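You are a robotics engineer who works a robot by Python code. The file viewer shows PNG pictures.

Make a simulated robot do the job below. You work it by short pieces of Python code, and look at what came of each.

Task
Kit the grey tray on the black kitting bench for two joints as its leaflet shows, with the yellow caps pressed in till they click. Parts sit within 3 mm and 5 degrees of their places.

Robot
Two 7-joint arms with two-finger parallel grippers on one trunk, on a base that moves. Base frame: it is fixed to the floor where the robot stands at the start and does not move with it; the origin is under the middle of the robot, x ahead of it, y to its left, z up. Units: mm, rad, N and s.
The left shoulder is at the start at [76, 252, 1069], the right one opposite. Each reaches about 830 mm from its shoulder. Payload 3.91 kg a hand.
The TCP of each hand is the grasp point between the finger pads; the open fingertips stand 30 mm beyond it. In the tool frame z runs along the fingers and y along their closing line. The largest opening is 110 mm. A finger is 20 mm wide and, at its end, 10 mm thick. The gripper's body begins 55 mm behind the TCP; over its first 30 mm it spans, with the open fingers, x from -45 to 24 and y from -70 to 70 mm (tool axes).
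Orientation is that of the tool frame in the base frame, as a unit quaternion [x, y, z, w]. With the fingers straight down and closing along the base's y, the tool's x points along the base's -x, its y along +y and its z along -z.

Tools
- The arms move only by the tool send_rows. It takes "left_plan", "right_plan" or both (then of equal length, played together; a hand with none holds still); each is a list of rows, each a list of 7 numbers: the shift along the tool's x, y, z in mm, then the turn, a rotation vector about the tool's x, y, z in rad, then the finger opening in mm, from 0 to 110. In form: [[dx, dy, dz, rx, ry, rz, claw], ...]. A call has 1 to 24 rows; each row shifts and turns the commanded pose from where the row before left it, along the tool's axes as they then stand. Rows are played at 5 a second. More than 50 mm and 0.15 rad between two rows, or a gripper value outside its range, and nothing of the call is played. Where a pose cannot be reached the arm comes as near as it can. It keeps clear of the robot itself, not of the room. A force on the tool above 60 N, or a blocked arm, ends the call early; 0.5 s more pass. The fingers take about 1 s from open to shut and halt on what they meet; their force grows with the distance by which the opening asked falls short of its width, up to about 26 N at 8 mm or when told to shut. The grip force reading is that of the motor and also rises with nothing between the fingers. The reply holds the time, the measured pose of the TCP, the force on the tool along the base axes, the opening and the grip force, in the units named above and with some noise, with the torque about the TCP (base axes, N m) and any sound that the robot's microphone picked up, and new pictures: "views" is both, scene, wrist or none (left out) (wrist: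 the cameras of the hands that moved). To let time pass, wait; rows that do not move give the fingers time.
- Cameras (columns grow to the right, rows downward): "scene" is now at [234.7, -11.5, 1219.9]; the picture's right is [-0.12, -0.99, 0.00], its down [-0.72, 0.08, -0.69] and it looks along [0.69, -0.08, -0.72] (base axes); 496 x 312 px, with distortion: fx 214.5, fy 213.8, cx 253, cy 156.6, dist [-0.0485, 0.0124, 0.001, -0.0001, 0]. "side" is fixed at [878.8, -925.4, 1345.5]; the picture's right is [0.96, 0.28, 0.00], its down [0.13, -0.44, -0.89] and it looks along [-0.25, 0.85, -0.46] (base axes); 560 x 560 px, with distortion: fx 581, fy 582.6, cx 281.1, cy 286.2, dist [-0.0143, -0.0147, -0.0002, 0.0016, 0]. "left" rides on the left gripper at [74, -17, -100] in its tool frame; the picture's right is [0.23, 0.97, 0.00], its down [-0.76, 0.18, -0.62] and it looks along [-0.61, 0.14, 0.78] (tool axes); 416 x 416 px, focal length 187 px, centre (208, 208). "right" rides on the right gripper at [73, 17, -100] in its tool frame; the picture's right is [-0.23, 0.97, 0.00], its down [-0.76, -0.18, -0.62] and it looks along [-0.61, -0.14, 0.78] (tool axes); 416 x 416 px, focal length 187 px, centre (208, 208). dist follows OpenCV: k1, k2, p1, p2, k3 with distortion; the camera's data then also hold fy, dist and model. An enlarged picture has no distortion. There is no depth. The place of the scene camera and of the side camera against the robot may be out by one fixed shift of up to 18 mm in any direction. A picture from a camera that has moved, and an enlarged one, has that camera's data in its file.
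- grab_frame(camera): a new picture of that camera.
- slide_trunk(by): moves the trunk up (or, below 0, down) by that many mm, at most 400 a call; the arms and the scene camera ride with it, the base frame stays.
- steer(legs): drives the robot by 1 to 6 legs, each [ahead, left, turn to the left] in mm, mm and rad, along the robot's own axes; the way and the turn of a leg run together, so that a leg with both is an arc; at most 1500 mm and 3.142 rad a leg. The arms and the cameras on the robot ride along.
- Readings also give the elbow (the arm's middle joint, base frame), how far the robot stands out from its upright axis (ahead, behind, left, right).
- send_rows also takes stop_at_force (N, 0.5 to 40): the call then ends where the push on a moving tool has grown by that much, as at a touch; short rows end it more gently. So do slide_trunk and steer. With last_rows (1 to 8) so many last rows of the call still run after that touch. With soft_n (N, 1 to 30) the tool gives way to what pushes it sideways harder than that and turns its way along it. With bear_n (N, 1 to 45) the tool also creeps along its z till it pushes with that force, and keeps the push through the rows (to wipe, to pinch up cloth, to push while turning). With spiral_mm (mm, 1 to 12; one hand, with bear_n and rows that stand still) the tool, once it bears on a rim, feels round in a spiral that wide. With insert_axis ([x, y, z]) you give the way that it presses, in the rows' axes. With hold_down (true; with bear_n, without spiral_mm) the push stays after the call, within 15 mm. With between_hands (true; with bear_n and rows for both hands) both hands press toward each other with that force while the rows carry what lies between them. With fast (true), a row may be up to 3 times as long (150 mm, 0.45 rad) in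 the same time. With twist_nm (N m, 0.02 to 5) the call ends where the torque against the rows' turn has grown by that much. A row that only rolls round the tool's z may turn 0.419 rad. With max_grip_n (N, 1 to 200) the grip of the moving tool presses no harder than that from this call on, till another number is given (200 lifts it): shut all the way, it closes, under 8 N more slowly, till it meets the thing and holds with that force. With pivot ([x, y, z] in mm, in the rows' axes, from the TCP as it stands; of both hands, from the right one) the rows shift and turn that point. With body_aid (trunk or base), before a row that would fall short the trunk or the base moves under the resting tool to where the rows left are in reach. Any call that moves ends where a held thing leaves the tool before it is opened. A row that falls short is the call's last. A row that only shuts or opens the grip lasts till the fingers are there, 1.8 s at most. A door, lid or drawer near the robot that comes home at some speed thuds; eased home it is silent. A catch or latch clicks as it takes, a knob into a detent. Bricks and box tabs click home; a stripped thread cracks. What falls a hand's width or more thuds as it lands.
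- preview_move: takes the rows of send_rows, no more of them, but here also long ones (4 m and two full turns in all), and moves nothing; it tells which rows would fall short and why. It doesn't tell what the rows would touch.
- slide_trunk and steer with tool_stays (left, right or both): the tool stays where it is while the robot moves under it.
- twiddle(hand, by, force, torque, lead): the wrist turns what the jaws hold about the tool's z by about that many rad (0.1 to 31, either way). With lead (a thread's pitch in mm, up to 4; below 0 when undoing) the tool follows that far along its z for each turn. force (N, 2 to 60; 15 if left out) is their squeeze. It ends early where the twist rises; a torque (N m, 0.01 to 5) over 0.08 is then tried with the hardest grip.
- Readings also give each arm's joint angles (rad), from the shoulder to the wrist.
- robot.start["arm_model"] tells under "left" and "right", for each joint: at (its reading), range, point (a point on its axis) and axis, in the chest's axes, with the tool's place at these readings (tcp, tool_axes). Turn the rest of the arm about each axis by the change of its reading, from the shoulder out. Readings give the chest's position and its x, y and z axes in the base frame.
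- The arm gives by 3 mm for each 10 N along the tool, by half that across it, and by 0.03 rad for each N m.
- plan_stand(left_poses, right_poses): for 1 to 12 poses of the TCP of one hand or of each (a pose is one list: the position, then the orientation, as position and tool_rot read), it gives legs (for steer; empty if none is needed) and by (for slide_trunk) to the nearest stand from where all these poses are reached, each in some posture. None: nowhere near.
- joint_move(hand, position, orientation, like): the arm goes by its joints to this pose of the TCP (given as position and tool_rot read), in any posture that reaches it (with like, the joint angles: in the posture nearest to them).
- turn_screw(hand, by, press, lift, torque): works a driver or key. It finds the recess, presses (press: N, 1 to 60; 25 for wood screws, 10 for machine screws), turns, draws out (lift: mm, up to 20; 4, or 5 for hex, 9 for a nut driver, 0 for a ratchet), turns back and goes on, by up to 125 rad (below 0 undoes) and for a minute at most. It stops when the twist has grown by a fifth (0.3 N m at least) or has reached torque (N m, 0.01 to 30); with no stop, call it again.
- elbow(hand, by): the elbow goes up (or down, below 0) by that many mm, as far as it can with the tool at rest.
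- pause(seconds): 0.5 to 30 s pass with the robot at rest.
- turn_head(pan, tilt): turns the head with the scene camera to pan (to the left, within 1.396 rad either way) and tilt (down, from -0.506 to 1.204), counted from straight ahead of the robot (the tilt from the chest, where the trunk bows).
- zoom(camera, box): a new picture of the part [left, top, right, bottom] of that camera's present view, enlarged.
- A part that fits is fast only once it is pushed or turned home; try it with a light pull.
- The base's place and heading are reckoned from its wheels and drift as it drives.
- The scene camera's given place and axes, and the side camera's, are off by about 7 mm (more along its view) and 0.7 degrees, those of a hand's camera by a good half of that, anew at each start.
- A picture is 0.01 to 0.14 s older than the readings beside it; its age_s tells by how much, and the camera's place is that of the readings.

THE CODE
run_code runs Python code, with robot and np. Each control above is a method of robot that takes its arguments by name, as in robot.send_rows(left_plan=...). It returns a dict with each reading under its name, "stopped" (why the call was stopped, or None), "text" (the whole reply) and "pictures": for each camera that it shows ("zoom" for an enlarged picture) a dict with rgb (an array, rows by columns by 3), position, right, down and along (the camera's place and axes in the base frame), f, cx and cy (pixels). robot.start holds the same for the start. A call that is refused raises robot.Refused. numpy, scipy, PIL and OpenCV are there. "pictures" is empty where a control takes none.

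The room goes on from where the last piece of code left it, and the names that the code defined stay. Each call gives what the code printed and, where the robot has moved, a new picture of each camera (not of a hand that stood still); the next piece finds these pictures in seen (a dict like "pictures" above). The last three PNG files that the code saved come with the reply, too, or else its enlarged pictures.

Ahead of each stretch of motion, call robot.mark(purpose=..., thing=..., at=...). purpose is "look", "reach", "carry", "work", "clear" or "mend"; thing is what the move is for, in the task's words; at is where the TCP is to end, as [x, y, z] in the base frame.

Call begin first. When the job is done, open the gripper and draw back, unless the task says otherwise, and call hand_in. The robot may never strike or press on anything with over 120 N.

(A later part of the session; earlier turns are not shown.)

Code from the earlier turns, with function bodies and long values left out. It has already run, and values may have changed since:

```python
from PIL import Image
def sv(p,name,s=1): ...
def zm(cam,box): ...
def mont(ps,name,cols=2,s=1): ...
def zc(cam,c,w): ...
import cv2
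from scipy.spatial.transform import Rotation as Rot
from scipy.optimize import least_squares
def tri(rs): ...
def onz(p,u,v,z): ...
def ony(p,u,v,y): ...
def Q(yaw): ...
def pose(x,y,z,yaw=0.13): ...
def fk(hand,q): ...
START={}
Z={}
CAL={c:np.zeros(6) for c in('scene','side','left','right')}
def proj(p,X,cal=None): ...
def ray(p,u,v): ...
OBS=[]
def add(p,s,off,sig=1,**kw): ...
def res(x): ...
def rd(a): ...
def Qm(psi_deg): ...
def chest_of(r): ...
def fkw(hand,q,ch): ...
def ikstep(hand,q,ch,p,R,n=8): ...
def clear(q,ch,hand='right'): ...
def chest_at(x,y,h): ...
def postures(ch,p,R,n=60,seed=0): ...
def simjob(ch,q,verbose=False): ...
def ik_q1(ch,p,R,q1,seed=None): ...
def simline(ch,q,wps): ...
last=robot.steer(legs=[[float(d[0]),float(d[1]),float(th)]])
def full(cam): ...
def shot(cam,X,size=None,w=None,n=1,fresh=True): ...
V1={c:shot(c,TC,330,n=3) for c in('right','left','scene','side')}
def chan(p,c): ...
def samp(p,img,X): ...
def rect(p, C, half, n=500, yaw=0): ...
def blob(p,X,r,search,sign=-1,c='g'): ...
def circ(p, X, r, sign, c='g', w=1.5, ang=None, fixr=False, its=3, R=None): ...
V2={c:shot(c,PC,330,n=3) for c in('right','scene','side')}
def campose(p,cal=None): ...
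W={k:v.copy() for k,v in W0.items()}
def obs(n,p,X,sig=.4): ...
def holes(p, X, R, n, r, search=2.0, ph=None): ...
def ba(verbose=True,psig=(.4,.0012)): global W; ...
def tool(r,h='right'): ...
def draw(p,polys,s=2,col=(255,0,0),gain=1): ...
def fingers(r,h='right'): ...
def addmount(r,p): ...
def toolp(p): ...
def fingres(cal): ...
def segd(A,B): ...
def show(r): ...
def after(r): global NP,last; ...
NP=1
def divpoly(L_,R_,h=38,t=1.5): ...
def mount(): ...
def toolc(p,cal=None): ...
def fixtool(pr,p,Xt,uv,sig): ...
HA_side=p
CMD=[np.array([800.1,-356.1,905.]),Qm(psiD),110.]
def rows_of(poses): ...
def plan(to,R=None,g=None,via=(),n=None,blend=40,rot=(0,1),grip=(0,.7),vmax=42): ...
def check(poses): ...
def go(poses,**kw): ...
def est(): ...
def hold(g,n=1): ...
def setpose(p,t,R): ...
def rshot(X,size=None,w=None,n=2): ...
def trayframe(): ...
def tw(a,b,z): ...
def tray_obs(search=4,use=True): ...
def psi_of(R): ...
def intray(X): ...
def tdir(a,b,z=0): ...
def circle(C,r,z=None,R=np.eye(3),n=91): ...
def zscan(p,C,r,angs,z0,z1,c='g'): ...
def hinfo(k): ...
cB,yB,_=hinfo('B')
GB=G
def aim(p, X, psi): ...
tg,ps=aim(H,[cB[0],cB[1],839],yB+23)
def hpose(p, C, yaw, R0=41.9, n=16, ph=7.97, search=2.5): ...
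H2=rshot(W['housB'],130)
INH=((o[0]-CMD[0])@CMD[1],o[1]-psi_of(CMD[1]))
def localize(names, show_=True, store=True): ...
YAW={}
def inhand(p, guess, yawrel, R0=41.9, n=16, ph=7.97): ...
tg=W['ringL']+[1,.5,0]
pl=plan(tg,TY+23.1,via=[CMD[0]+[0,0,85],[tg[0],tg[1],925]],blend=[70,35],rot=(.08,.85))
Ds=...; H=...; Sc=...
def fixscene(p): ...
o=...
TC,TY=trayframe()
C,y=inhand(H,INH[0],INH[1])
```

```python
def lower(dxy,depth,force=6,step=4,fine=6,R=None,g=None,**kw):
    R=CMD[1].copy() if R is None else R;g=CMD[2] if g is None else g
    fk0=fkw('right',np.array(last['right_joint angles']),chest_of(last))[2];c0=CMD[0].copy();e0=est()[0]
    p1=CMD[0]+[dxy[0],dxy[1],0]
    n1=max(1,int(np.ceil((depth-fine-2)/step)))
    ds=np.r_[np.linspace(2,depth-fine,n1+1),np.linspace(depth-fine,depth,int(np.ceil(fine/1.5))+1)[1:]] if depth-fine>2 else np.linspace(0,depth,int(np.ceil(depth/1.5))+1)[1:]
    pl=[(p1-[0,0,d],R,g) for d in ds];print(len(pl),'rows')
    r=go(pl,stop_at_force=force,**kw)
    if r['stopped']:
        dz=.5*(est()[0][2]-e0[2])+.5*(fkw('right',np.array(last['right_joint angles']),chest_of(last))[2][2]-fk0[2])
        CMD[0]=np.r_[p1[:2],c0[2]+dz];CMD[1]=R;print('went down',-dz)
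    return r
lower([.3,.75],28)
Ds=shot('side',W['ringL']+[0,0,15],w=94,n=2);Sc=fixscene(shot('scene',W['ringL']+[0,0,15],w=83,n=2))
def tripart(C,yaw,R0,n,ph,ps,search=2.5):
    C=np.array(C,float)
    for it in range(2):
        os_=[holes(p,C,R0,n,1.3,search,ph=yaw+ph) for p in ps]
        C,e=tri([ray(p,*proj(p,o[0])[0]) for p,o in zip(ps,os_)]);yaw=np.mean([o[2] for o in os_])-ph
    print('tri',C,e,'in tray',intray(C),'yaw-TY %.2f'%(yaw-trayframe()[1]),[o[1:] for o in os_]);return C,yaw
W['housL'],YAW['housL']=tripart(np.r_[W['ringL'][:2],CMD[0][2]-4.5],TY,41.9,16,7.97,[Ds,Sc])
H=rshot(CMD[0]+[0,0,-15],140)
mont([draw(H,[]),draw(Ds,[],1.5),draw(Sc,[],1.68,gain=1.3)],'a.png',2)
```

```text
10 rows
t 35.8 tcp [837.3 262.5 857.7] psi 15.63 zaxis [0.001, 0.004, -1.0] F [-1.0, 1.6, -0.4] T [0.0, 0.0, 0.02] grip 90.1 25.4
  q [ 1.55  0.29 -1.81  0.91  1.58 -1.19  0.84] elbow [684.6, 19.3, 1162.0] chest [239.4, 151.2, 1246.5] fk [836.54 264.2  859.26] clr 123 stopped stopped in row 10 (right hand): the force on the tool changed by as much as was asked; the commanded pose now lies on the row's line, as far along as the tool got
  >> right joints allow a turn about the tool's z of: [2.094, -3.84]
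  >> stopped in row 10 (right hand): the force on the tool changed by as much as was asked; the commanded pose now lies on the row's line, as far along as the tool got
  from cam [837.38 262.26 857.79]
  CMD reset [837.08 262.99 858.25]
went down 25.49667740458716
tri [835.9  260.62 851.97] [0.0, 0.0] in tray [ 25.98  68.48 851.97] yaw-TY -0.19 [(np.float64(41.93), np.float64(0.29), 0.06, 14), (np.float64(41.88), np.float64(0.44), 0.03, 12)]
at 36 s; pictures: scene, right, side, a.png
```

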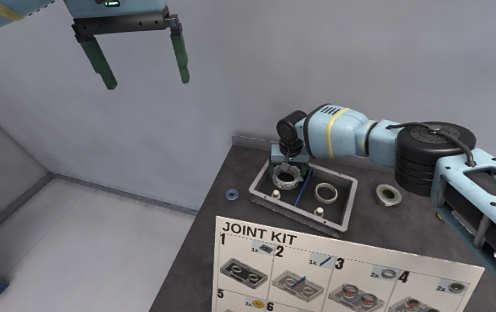

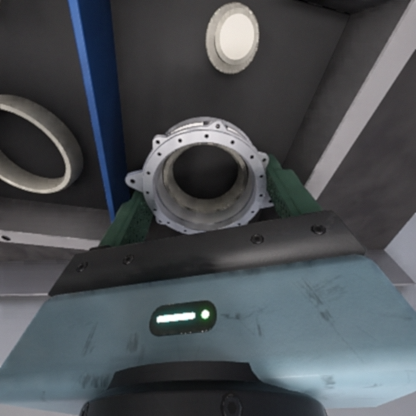

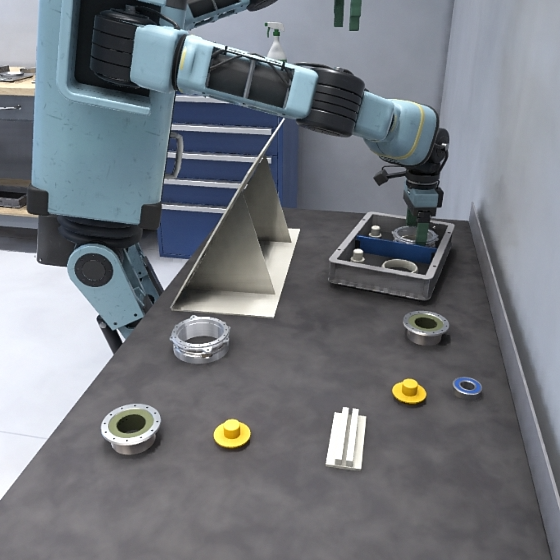

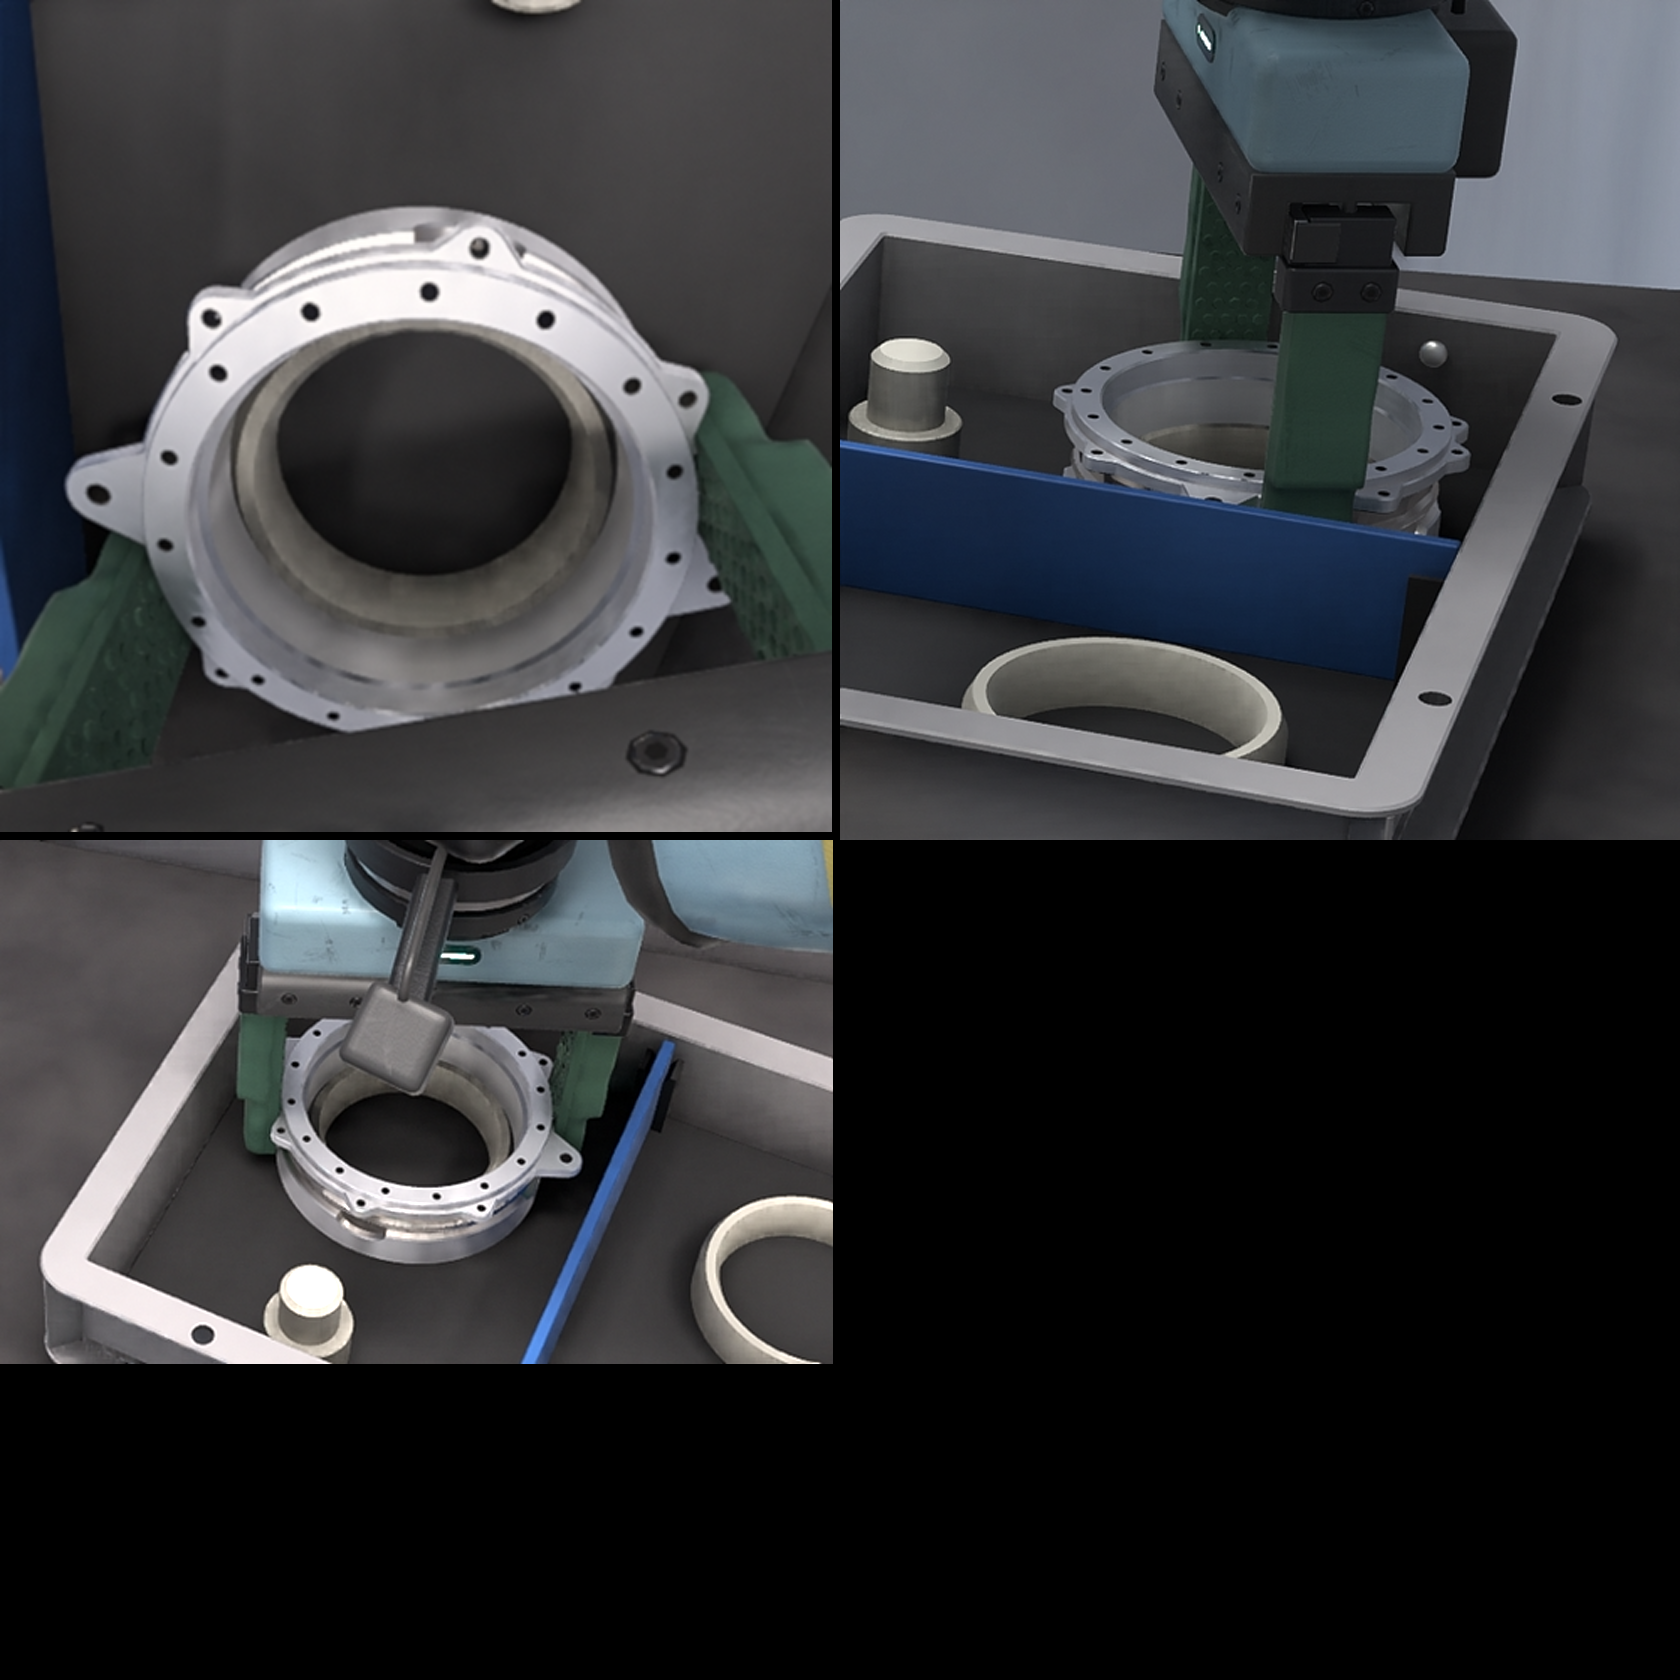

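```python
def mk(purpose,thing,at): robot.mark(purpose=purpose,thing=thing,at=[round(float(a),1) for a in at])
cA,yA,_=hinfo('A')
mk('clear','first housing',CMD[0]);go(hold(96))
pl=plan([cA[0],cA[1],880],yA+23,108,via=[CMD[0]+[0,0,70],[735,-225,905]],blend=[30,120],rot=(.15,.95),grip=(.15,.6),vmax=46)
if 'every row' in check(pl):
    mk('reach','second housing',[cA[0],cA[1],839])
    go(pl)
    H=rshot(cA,135)
    Image.fromarray(rect(H,cA,65,780,yA)).save('a.png')
    Sc=fixscene(shot('scene',W['ringL']+[0,0,15],w=83,n=2));print(holes(Sc,W['housL'],41.9,16,1.3,2,ph=TY+8))
```

```text
t 36.4 tcp [837.4 259.8 858.3] psi 15.63 zaxis [0.001, 0.004, -1.0] F [-0.1, 0.5, 0.3] T [0.01, -0.04, 0.0] grip 95.9 0.1
  q [ 1.55  0.29 -1.81  0.91  1.58 -1.19  0.84] elbow [683.0, 17.7, 1160.0] chest [239.5, 150.8, 1246.5] fk [837.17 261.53 858.11] clr 123 stopped None
  >> right_mean force: [-0.26, 1.32, -0.57]
  >> right joints allow a turn about the tool's z of: [2.094, -3.84]
  from cam [838.2  259.1  856.92]
19 rows; arm clr 123 hand clr 110 err 0.0 [ 1.54  2.08 -2.22  2.46  0.91 -0.97 -0.  ] every row is in reach
t 40.7 tcp [ 529.8 -205.9  880.5] psi 58.31 zaxis [0.001, -0.002, -1.0] F [-0.3, -0.2, -0.2] T [0.0, -0.04, 0.03] grip 108.0 0.0
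  q [ 1.54  2.08 -2.2   2.46  0.91 -0.98  0.  ] elbow [381.2, -399.6, 1256.7] chest [239.7, 151.1, 1246.1] fk [ 529.57 -203.74  881.55] clr 124 stopped None
  >> right joints allow a turn about the tool's z of: [3.316, -5.411]
  from cam [ 529.99 -204.51  880.88]
(array([835.74, 260.19, 851.97]), np.float64(41.91), np.float64(0.42), 0.03, 16)
at 41 s; pictures: scene, right, side, a.png
```

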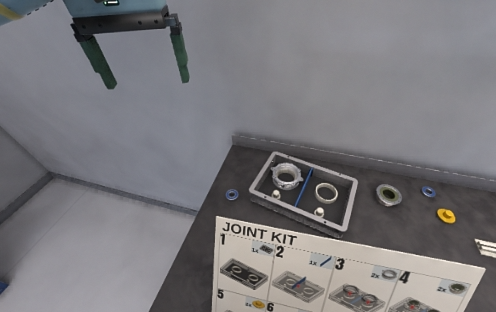

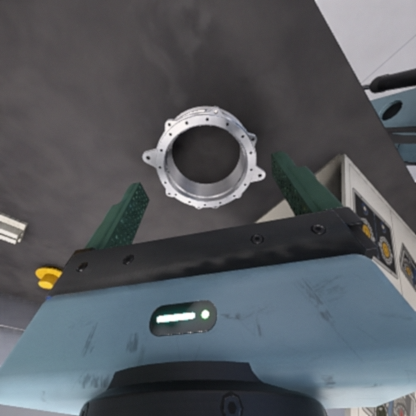

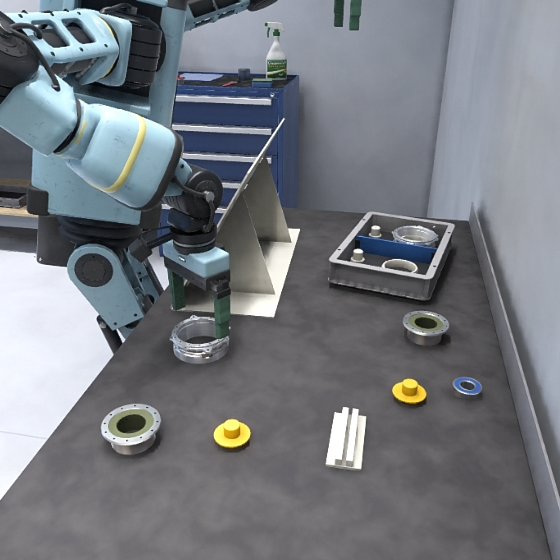

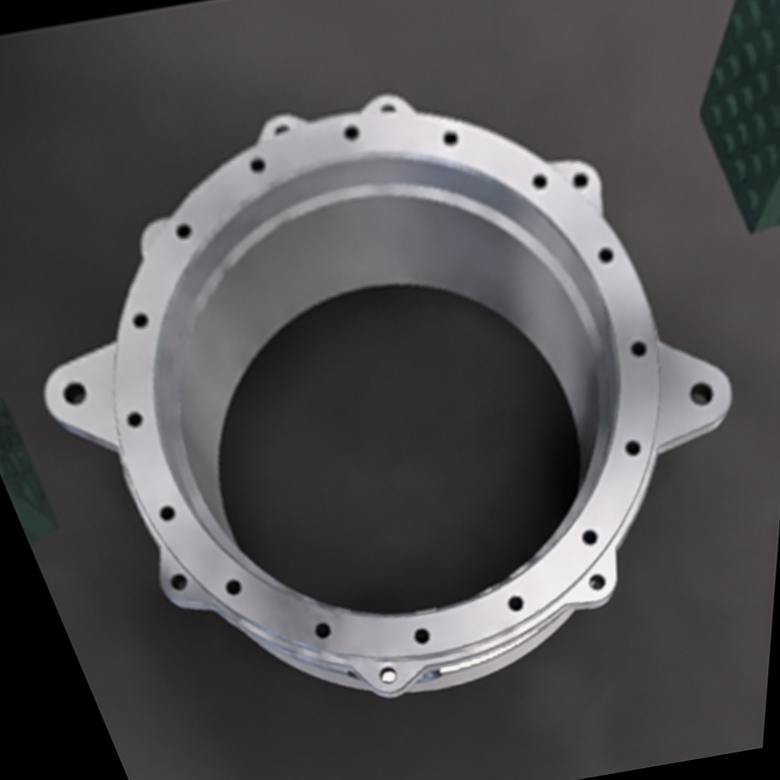

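```python
C,y,_,_=hpose(H,W['housA'],yA);print(C,y,W['housA'],yA)
o=holes(H,W['housA'],41.9,16,1.3,2,ph=yA+8);obs('housA',H,o[0],.4)
for n in('eA1','eA2'):
    o=circ(H,W[n]+np.r_[(o[0]-W['housA'])[:2],0] if n=='eA1' else W[n]+dd,1.8,+1,w=1);dd=o[0]-W[n];print(o);obs(n,H,o[0],.5)
go(plan(C+[0,0,6.2],y+23,103))
r=go(hold(0))
H2=rshot(W['housA'],130);o=hpose(H2,C,y);print(o)
INH=((o[0]-CMD[0])@CMD[1],o[1]-psi_of(CMD[1]));print('in hand',INH)
tg=W['ringR']+[1,1,0];tg[2]=880
pl=plan(tg,TY-INH[1],via=[CMD[0]+[0,0,40],[740,-215,910],[tg[0],tg[1],927]],blend=[30,110,38],rot=(.08,.85),vmax=44)
check(pl);print([p[0].round().tolist() for p in pl])
Image.fromarray(draw(H2,[])).save('a.png')
```

```text
[ 529.3  -204.23  831.26] 35.31 [ 529.66 -205.02  832.5 ] 35.298013773523635
(array([ 498.65, -162.08,  829.44]), np.float64(1.795782725848359), 0.05490194119258818, 120)
(array([ 558.91, -247.35,  829.51]), np.float64(1.8560385655938485), 0.035047536929845635, 120)
t 41.8 tcp [ 529.3 -206.1  836.7] psi 58.31 zaxis [-0.001, -0.003, -1.0] F [0.0, 0.3, 0.2] T [-0.05, 0.04, 0.0] grip 104.3 0.0
  q [ 1.41  1.9  -2.26  2.36  0.76 -0.81  0.21] elbow [439.3, -394.7, 1256.1] chest [239.4, 150.9, 1246.5] fk [ 529.33 -204.01  838.36] clr 115 stopped None
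  >> right joints allow a turn about the tool's z of: [3.142, -3.491]
  from cam [ 528.38 -204.87  836.39]
t 42.8 tcp [ 529.6 -206.   837. ] psi 58.31 zaxis [0.001, -0.002, -1.0] F [-0.3, -0.4, 0.4] T [0.06, -0.06, -0.01] grip 90.5 25.9
  q [ 1.41  1.9  -2.26  2.36  0.76 -0.81  0.21] elbow [439.3, -394.7, 1256.1] chest [239.4, 150.9, 1246.6] fk [ 529.37 -203.77  838.65] clr 115 stopped None
  >> right_mean force: [-0.05, -0.37, 0.25]
  >> right joints allow a turn about the tool's z of: [3.142, -3.491]
  from cam [ 528.68 -204.8   836.68]
(array([ 529.66, -203.98,  831.94]), np.float64(36.050000000000004), 0.01, 13)
in hand (array([-0.41, -0.18,  5.52]), np.float64(-22.259999999999998))
16 rows; arm clr 118 hand clr 110 err 0.1 [ 1.54  0.76 -1.72  1.46  1.42 -1.24  0.96] every row is in reach
[[529.0, -204.0, 849.0], [540.0, -205.0, 874.0], [582.0, -207.0, 886.0], [624.0, -209.0, 892.0], [667.0, -208.0, 899.0], [708.0, -195.0, 905.0], [740.0, -166.0, 911.0], [759.0, -128.0, 914.0], [770.0, -86.0, 916.0], [780.0, -44.0, 919.0], [790.0, -1.0, 921.0], [799.0, 41.0, 923.0], [809.0, 83.0, 925.0], [818.0, 120.0, 912.0], [819.0, 125.0, 888.0], [819.0, 125.0, 880.0]]
at 43 s; pictures: scene, right, side, a.png
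```

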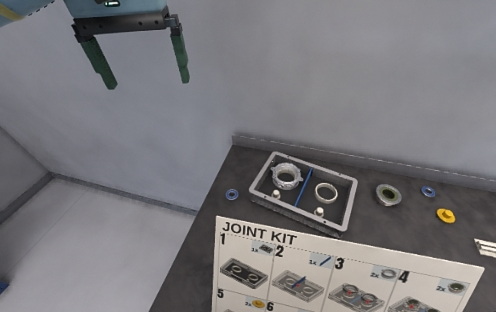

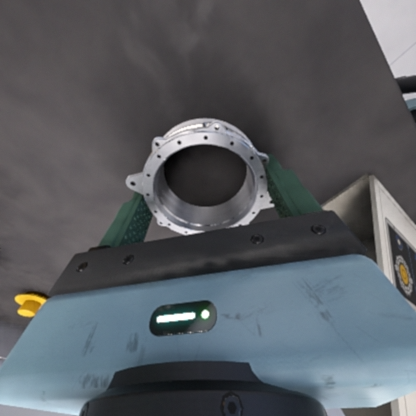

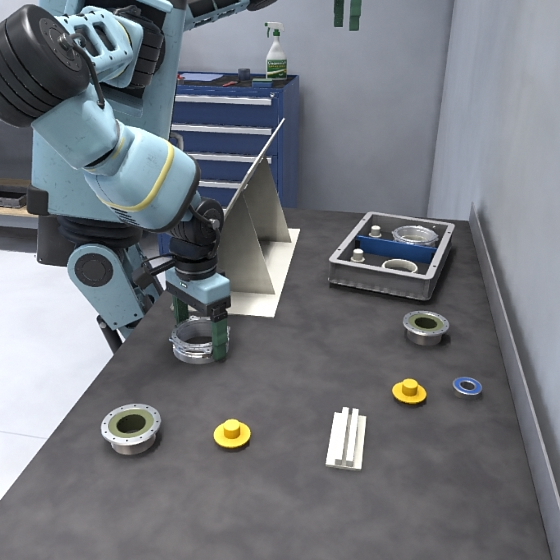

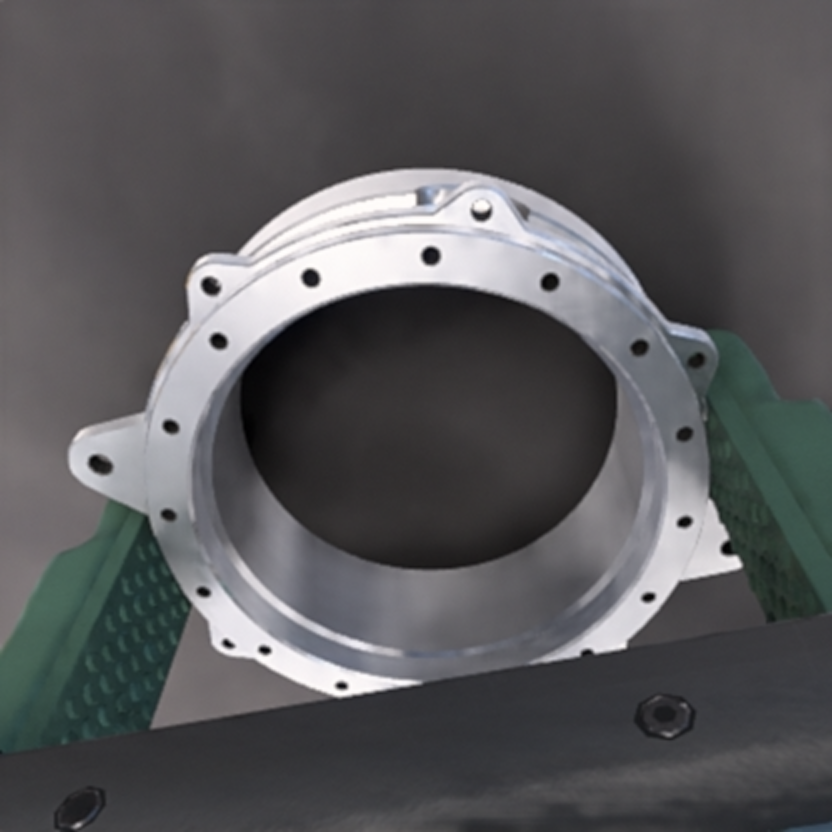

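```python
tg=W['ringR']+[.5,.8,0];tg[2]=880
pl=plan(tg,TY-INH[1],via=[CMD[0]+[0,0,40],[740,-215,910],[tg[0],tg[1],932]],blend=[30,110,30],rot=(.08,.85),vmax=41)
if 'every row' in check(pl):
    mk('carry','second housing',[tg[0],tg[1],857])
    go(pl)
    p,pics=localize(['pegR','pegL','housL'])
    H=rshot(CMD[0]+[0,0,-15],140);C,y=inhand(H,INH[0],INH[1]);print('off',C-W['ringR'],y-TY)
    Ds=shot('side',W['ringR']+[0,0,25],w=94,n=2);Sc=fixscene(shot('scene',W['ringR']+[0,0,15],w=83,n=2))
    C2,_=tripart(C,y,41.9,16,7.97,[Ds,Sc]);print('off2',C2-W['ringR'])
    print(circ(H,W['ringR'],33.65,-1,w=1.5,ang=range(-70,90,2),fixr=True)[0]-W['ringR'],circ(H,C-[0,0,33],36,+1,w=1.5,ang=range(-70,90,2))) 
    mont([draw(H,[circle(W['ringR'],30.6)]),draw(Ds,[],1.5)],'a.png',2)
```

```text
18 rows; arm clr 118 hand clr 110 err 0.1 [ 1.54  0.76 -1.72  1.47  1.42 -1.24  0.96] every row is in reach
t 46.8 tcp [818.3 125.8 880.9] psi 14.82 zaxis [0.008, 0.001, -1.0] F [-0.4, -0.1, -1.2] T [-0.01, -0.04, 0.0] grip 90.5 25.9
  q [ 1.53  0.76 -1.71  1.47  1.41 -1.24  0.96] elbow [690.2, -141.0, 1172.3] chest [239.5, 151.0, 1246.7] fk [818.62 125.67 881.47] clr 134 stopped None
  >> right joints allow a turn about the tool's z of: [2.094, -3.84]
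  from cam [818.44 124.02 879.58]
  pegR (array([-0.  ,  0.03,  0.  ]), np.float64(7.75), (0.013767517416403585, 120)) ok
  pegL None BAD
  housL (array([ 0.  , -0.08,  0.  ]), np.float64(41.72), (np.float64(0.43), 0.07, 10)) ok
true tool [818.13 123.06 881.41] true-cmd [-0.4  -2.12  1.41] psi 15.02 tilt mrad [ 0.7  -0.06]
part at [818.54 123.01 875.91] yaw -7.27 tilt deg [-0.01  0.07] n 13 in tool [-0.39 -0.15  5.5 ]
off [ 0.52 -1.37 41.9 ] 0.15241456757016003
tri [818.31 123.68 875.26] [0.1, 0.1] in tray [ 26.21 -69.58 875.26] yaw-TY 0.35 [(np.float64(42.05), np.float64(1.17), 0.11, 13), (np.float64(41.94), np.float64(0.64), 0.03, 9)]
off2 [ 0.28 -0.7  41.26]
[ 0.56 -0.08  0.  ] (array([818.79, 122.97, 842.91]), np.float64(35.94042618278978), 0.052017010714696, 80)
at 47 s; pictures: scene, right, side, a.png
```

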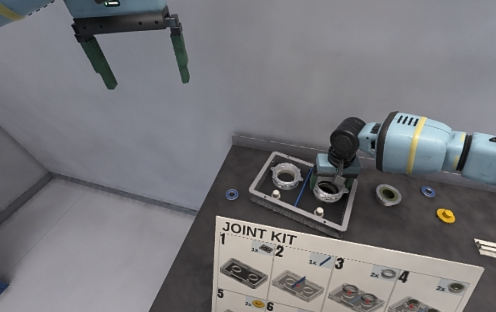

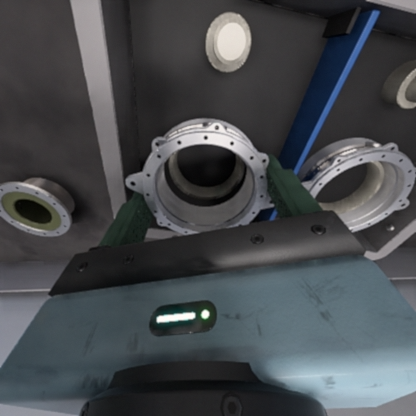

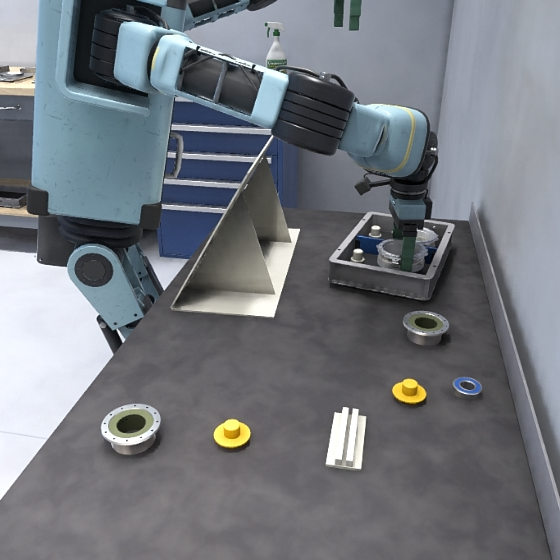

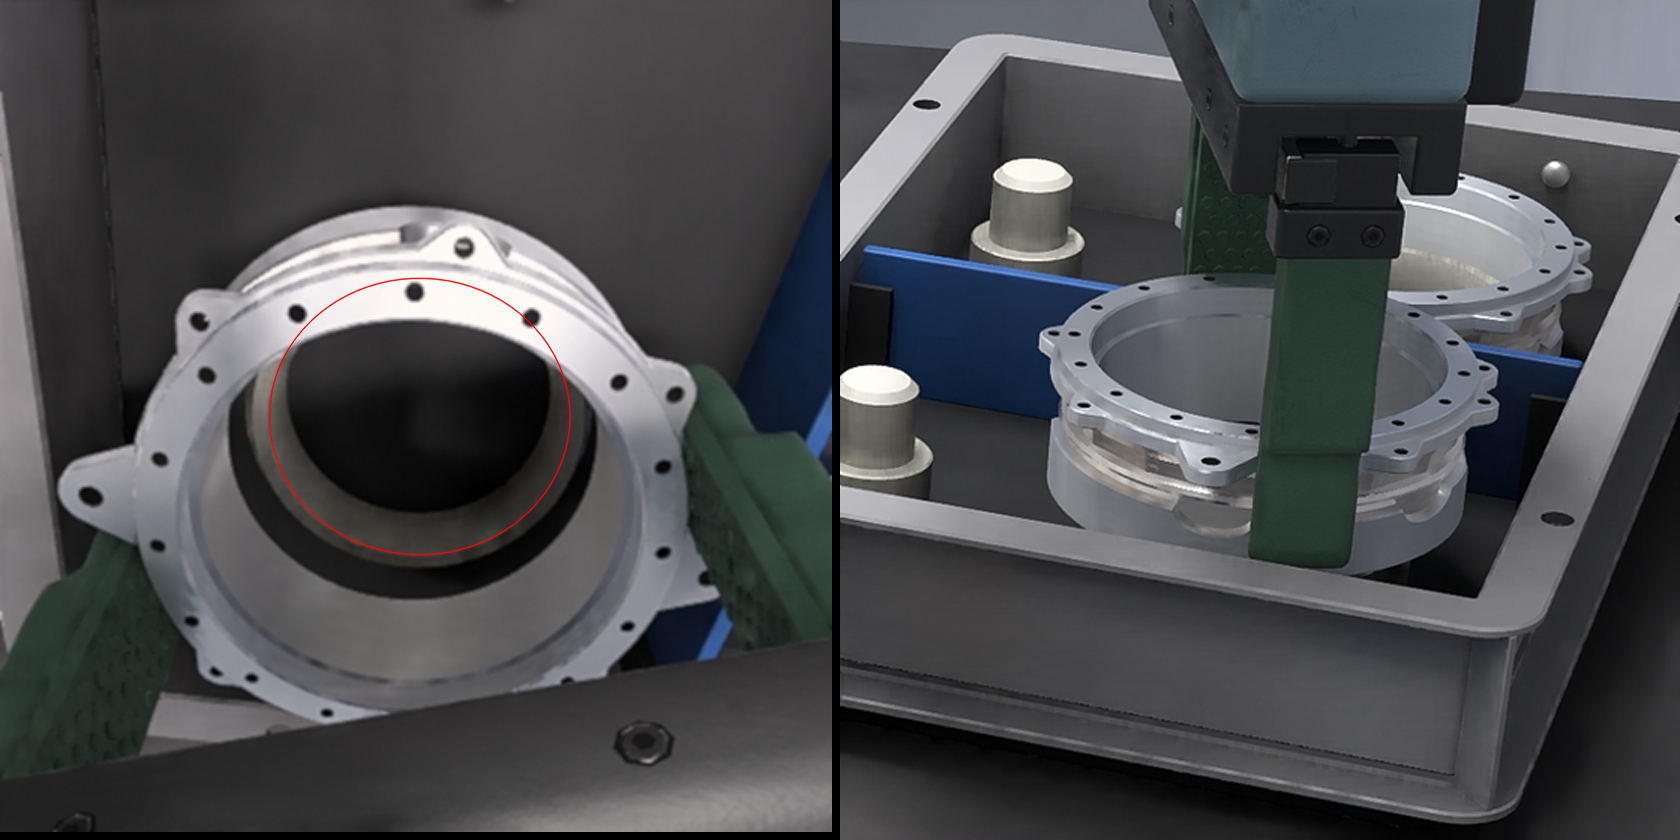

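```python
lower([-.25,1.05],26,force=5)
Ds=shot('side',W['ringR']+[0,0,25],w=94,n=2);Sc=fixscene(shot('scene',W['ringR']+[0,0,15],w=83,n=2))
W['housR'],YAW['housR']=tripart(np.r_[W['ringR'][:2],852],TY,41.9,16,7.97,[Ds,Sc])
# gear geometry, for the next step
GA=shot('side',W['gearA']-[0,0,10],100,n=3);GBs=shot('side',W['gearB']-[0,0,10],100,n=3)
def az(C,p=GA):
    d=campose(p)[0]-C;return np.degrees(np.arctan2(d[1],d[0]))
for nme,p in(('gearA',GA),('gearB',GBs)):
    o=holes(p,W[nme],33.5,12,1.3,2);C=o[0];a=az(C);print(nme,o)
    print(' flange edge',zscan(p,C,37.6,a+np.arange(-15,16),815,833))
    print(' body',zscan(p,C,29,a+np.arange(-15,16),794,812))
    print(' body r',circ(p,np.r_[C[:2],800.3],29,-1,w=2,ang=a+np.arange(-75,76,2)))
    print(' flange r',circ(p,C,37.6,-1,w=1,ang=a+180+np.arange(-95,96,2)))
o=holes(HA_side,W['housA'],41.9,16,1.3,2,ph=yA+8);a=az(o[0])+180
print('recess wall',zscan(HA_side,o[0],38.2,a+np.arange(-20,21),820,836));print('bore',zscan(HA_side,o[0],36,a+np.arange(-20,21),795,830))
mont([draw(GA,[],1.5),draw(HA_side,[],1.5),draw(Ds,[],1.5),draw(Sc,[],1.68)],'a.png',2)
```

```text
10 rows
t 49.0 tcp [819.2 126.1 857. ] psi 15.06 zaxis [-0.002, -0.0, -1.0] F [-1.0, 0.8, 0.8] T [-0.02, -0.05, 0.05] grip 90.5 25.9
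  q [ 1.49  0.73 -1.71  1.42  1.4  -1.21  0.94] elbow [690.0, -129.7, 1160.9] chest [239.3, 149.5, 1244.6] fk [818.68 125.69 855.8 ] clr 122 stopped None
  >> right joints allow a turn about the tool's z of: [2.094, -3.84]
  from cam [819.98 125.37 855.9 ]
tri [818.46 125.2  852.02] [0.2, 0.2] in tray [ 26.17 -68.06 852.02] yaw-TY 0.05 [(np.float64(41.9), np.float64(0.49), 0.07, 13), (np.float64(41.93), np.float64(0.72), 0.02, 8)]
gearA (array([ 526.41, -429.77,  828.37]), np.float64(33.61), np.float64(-10.45), 0.02, 12)
 flange edge [(824.3, 24.1), (828.4, 4.4), (830.8, -6.2)]
 body [(800.4, 13.3)]
 body r (array([ 526.65, -430.1 ,  800.3 ]), np.float64(28.49235301112567), 0.02997434396808707, 76)
 flange r (array([ 526.35, -429.71,  828.37]), np.float64(37.65018899009123), 0.04637264497291227, 94)
gearB (array([879.9 , -68.23, 828.39]), np.float64(33.57), np.float64(-5.53), 0.02, 12)
 flange edge [(824.5, 21.0), (827.8, 5.6), (828.6, -9.7)]
 body [(800.3, 13.6)]
 body r (array([879.96, -68.76, 800.3 ]), np.float64(28.430831790555516), 0.033059587276364155, 76)
 flange r (array([879.85, -68.33, 828.39]), np.float64(37.74423087525571), 0.06931030221925027, 95)
recess wall [(824.3, 16.2), (825.5, -16.3), (831.8, 13.3), (832.8, -3.8), (834.1, -3.9), (835.4, 3.6)]
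bore [(800.0, 13.8), (825.6, 16.5), (826.8, -16.7)]
at 49 s; pictures: scene, right, side, a.png
```

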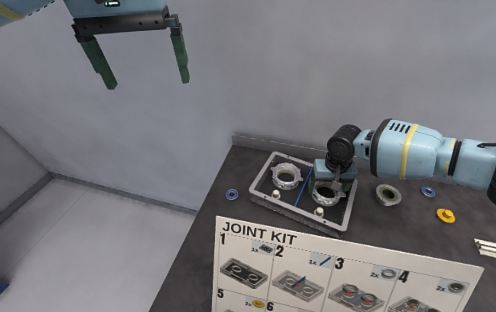

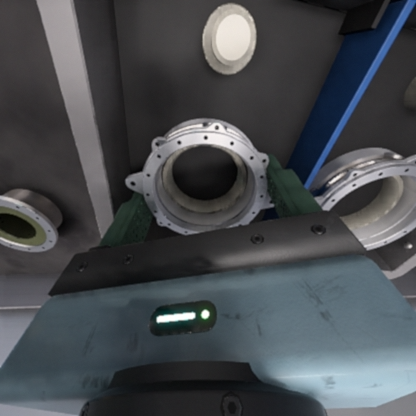

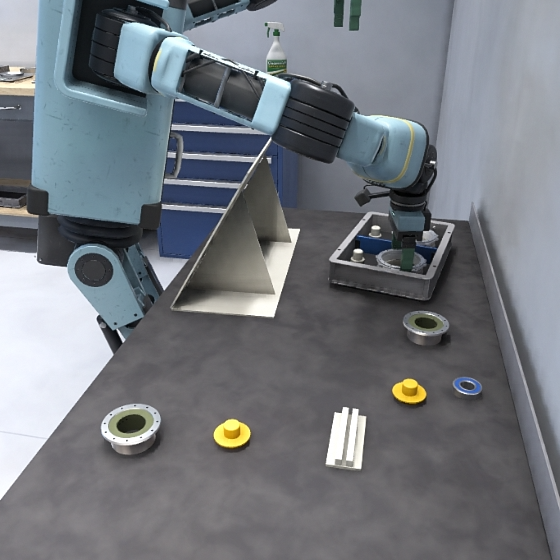

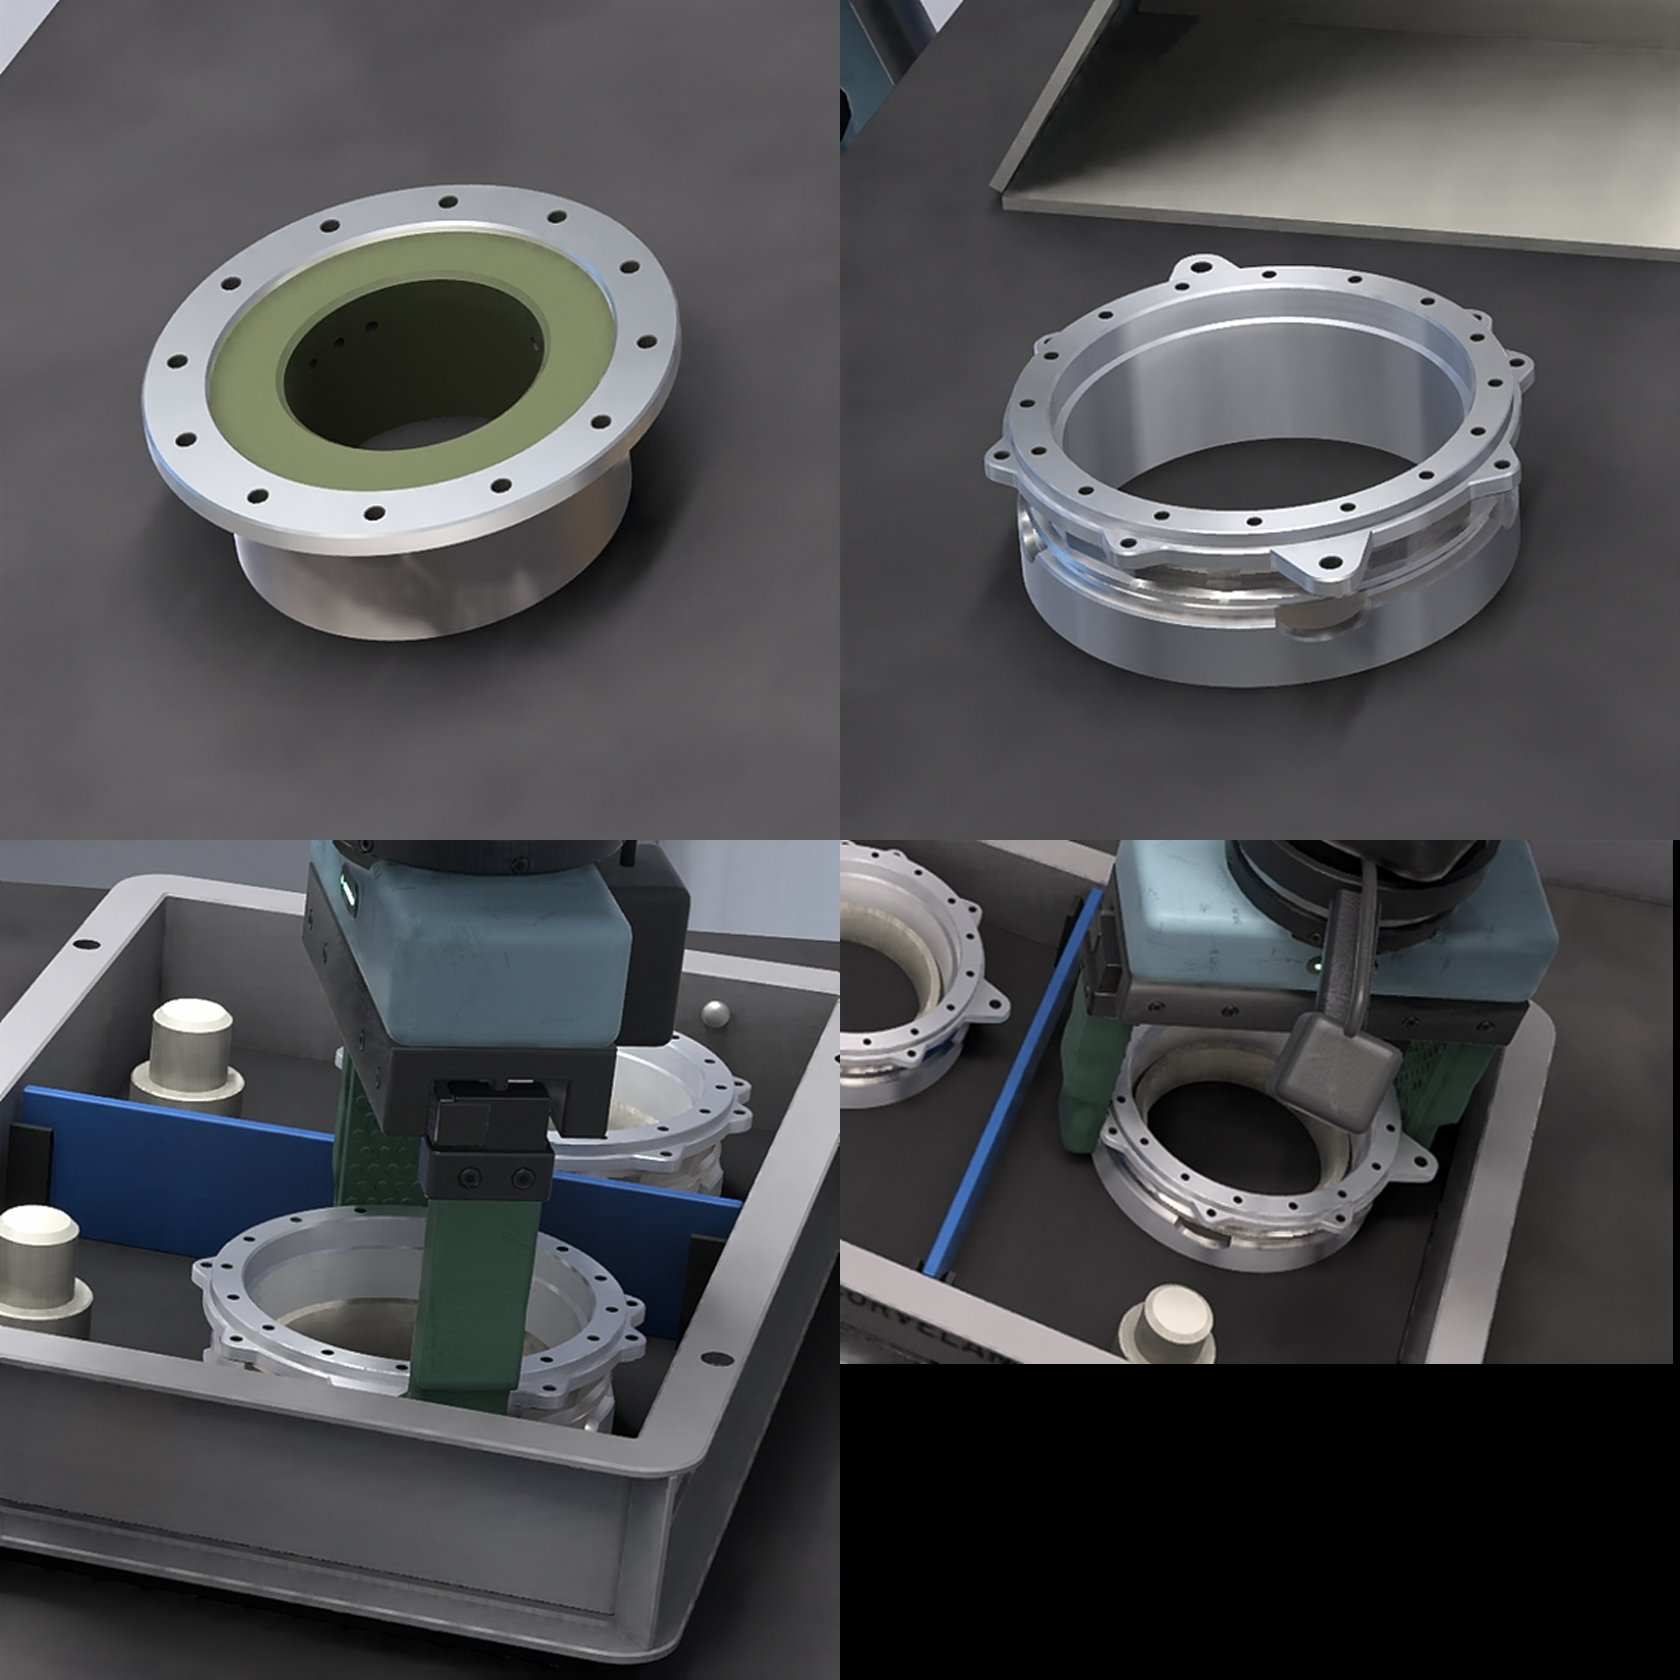

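```python
def unwrap(p,C,r,z0,z1):
    a=rd(np.arange(0,360,.25));zs=np.arange(z1,z0,-.08)
    X=np.stack([np.c_[C[0]+r*np.cos(a),C[1]+r*np.sin(a),z+0*a] for z in zs])
    I=np.nan_to_num(samp(p,chan(p,'g'),X));im=np.repeat((I*6).clip(0,255).astype(np.uint8)[...,None],3,2).copy()
    for d in range(0,360,30): cv2.line(im,(d*4,0),(d*4,12),(255,0,0));cv2.putText(im,str(d),(d*4+2,24),0,.4,(255,0,0))
    return im
print(circ(GB,W['gearB']-[0,0,1.8],18.4,+1,w=1.5),circ(GA,W['gearA']-[0,0,1.8],18.4,+1,w=1.5))
ims=[unwrap(GA,W['gearA'],18.4,816,828),unwrap(Z['parts_s'],W['gearA'],18.4,816,828),unwrap(GB,W['gearB'],18.4,816,828),unwrap(GBs,W['gearB'],18.4,816,828),unwrap(V2['scene'],W['gearB'],18.4,816,828)]
mont(ims,'a.png',1)
# straighten panel 4
p=START['p4_left'];p['cam']='left';p['old']=True
ex=(W['BR']-W['BL']);ex/=np.linalg.norm(ex);ey=W['TR']-W['BR'];ey/=np.linalg.norm(ey)
def leafrect(p,u0,u1,v0,v1,s=14):
    u,v=np.meshgrid(np.arange(u0,u1,1/s),np.arange(v1,v0,-1/s))
    uv=(proj(p,(W['BR']+u[...,None]*ex+v[...,None]*ey).reshape(-1,3))-.5).reshape(*u.shape,2).astype(np.float32)
    return (cv2.remap(np.asarray(p['rgb'],np.float32),uv[...,0],uv[...,1],cv2.INTER_CUBIC)*1.4).clip(0,255).astype(np.uint8)
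p2=START['p4_scene'];p2['cam']='scene0';p2['old']=True
mont([leafrect(p,-108,-6,155,220),leafrect(p2,-108,-6,155,220)],'b.png',1)
```

```text
(array([879.51, -68.14, 826.59]), np.float64(18.309572187231545), 0.04806334680985458, 120) (array([ 526.68, -430.12,  826.57]), np.float64(18.441519704106135), 0.025510161309739487, 120)
at 49 s; pictures: a.png, b.png
```

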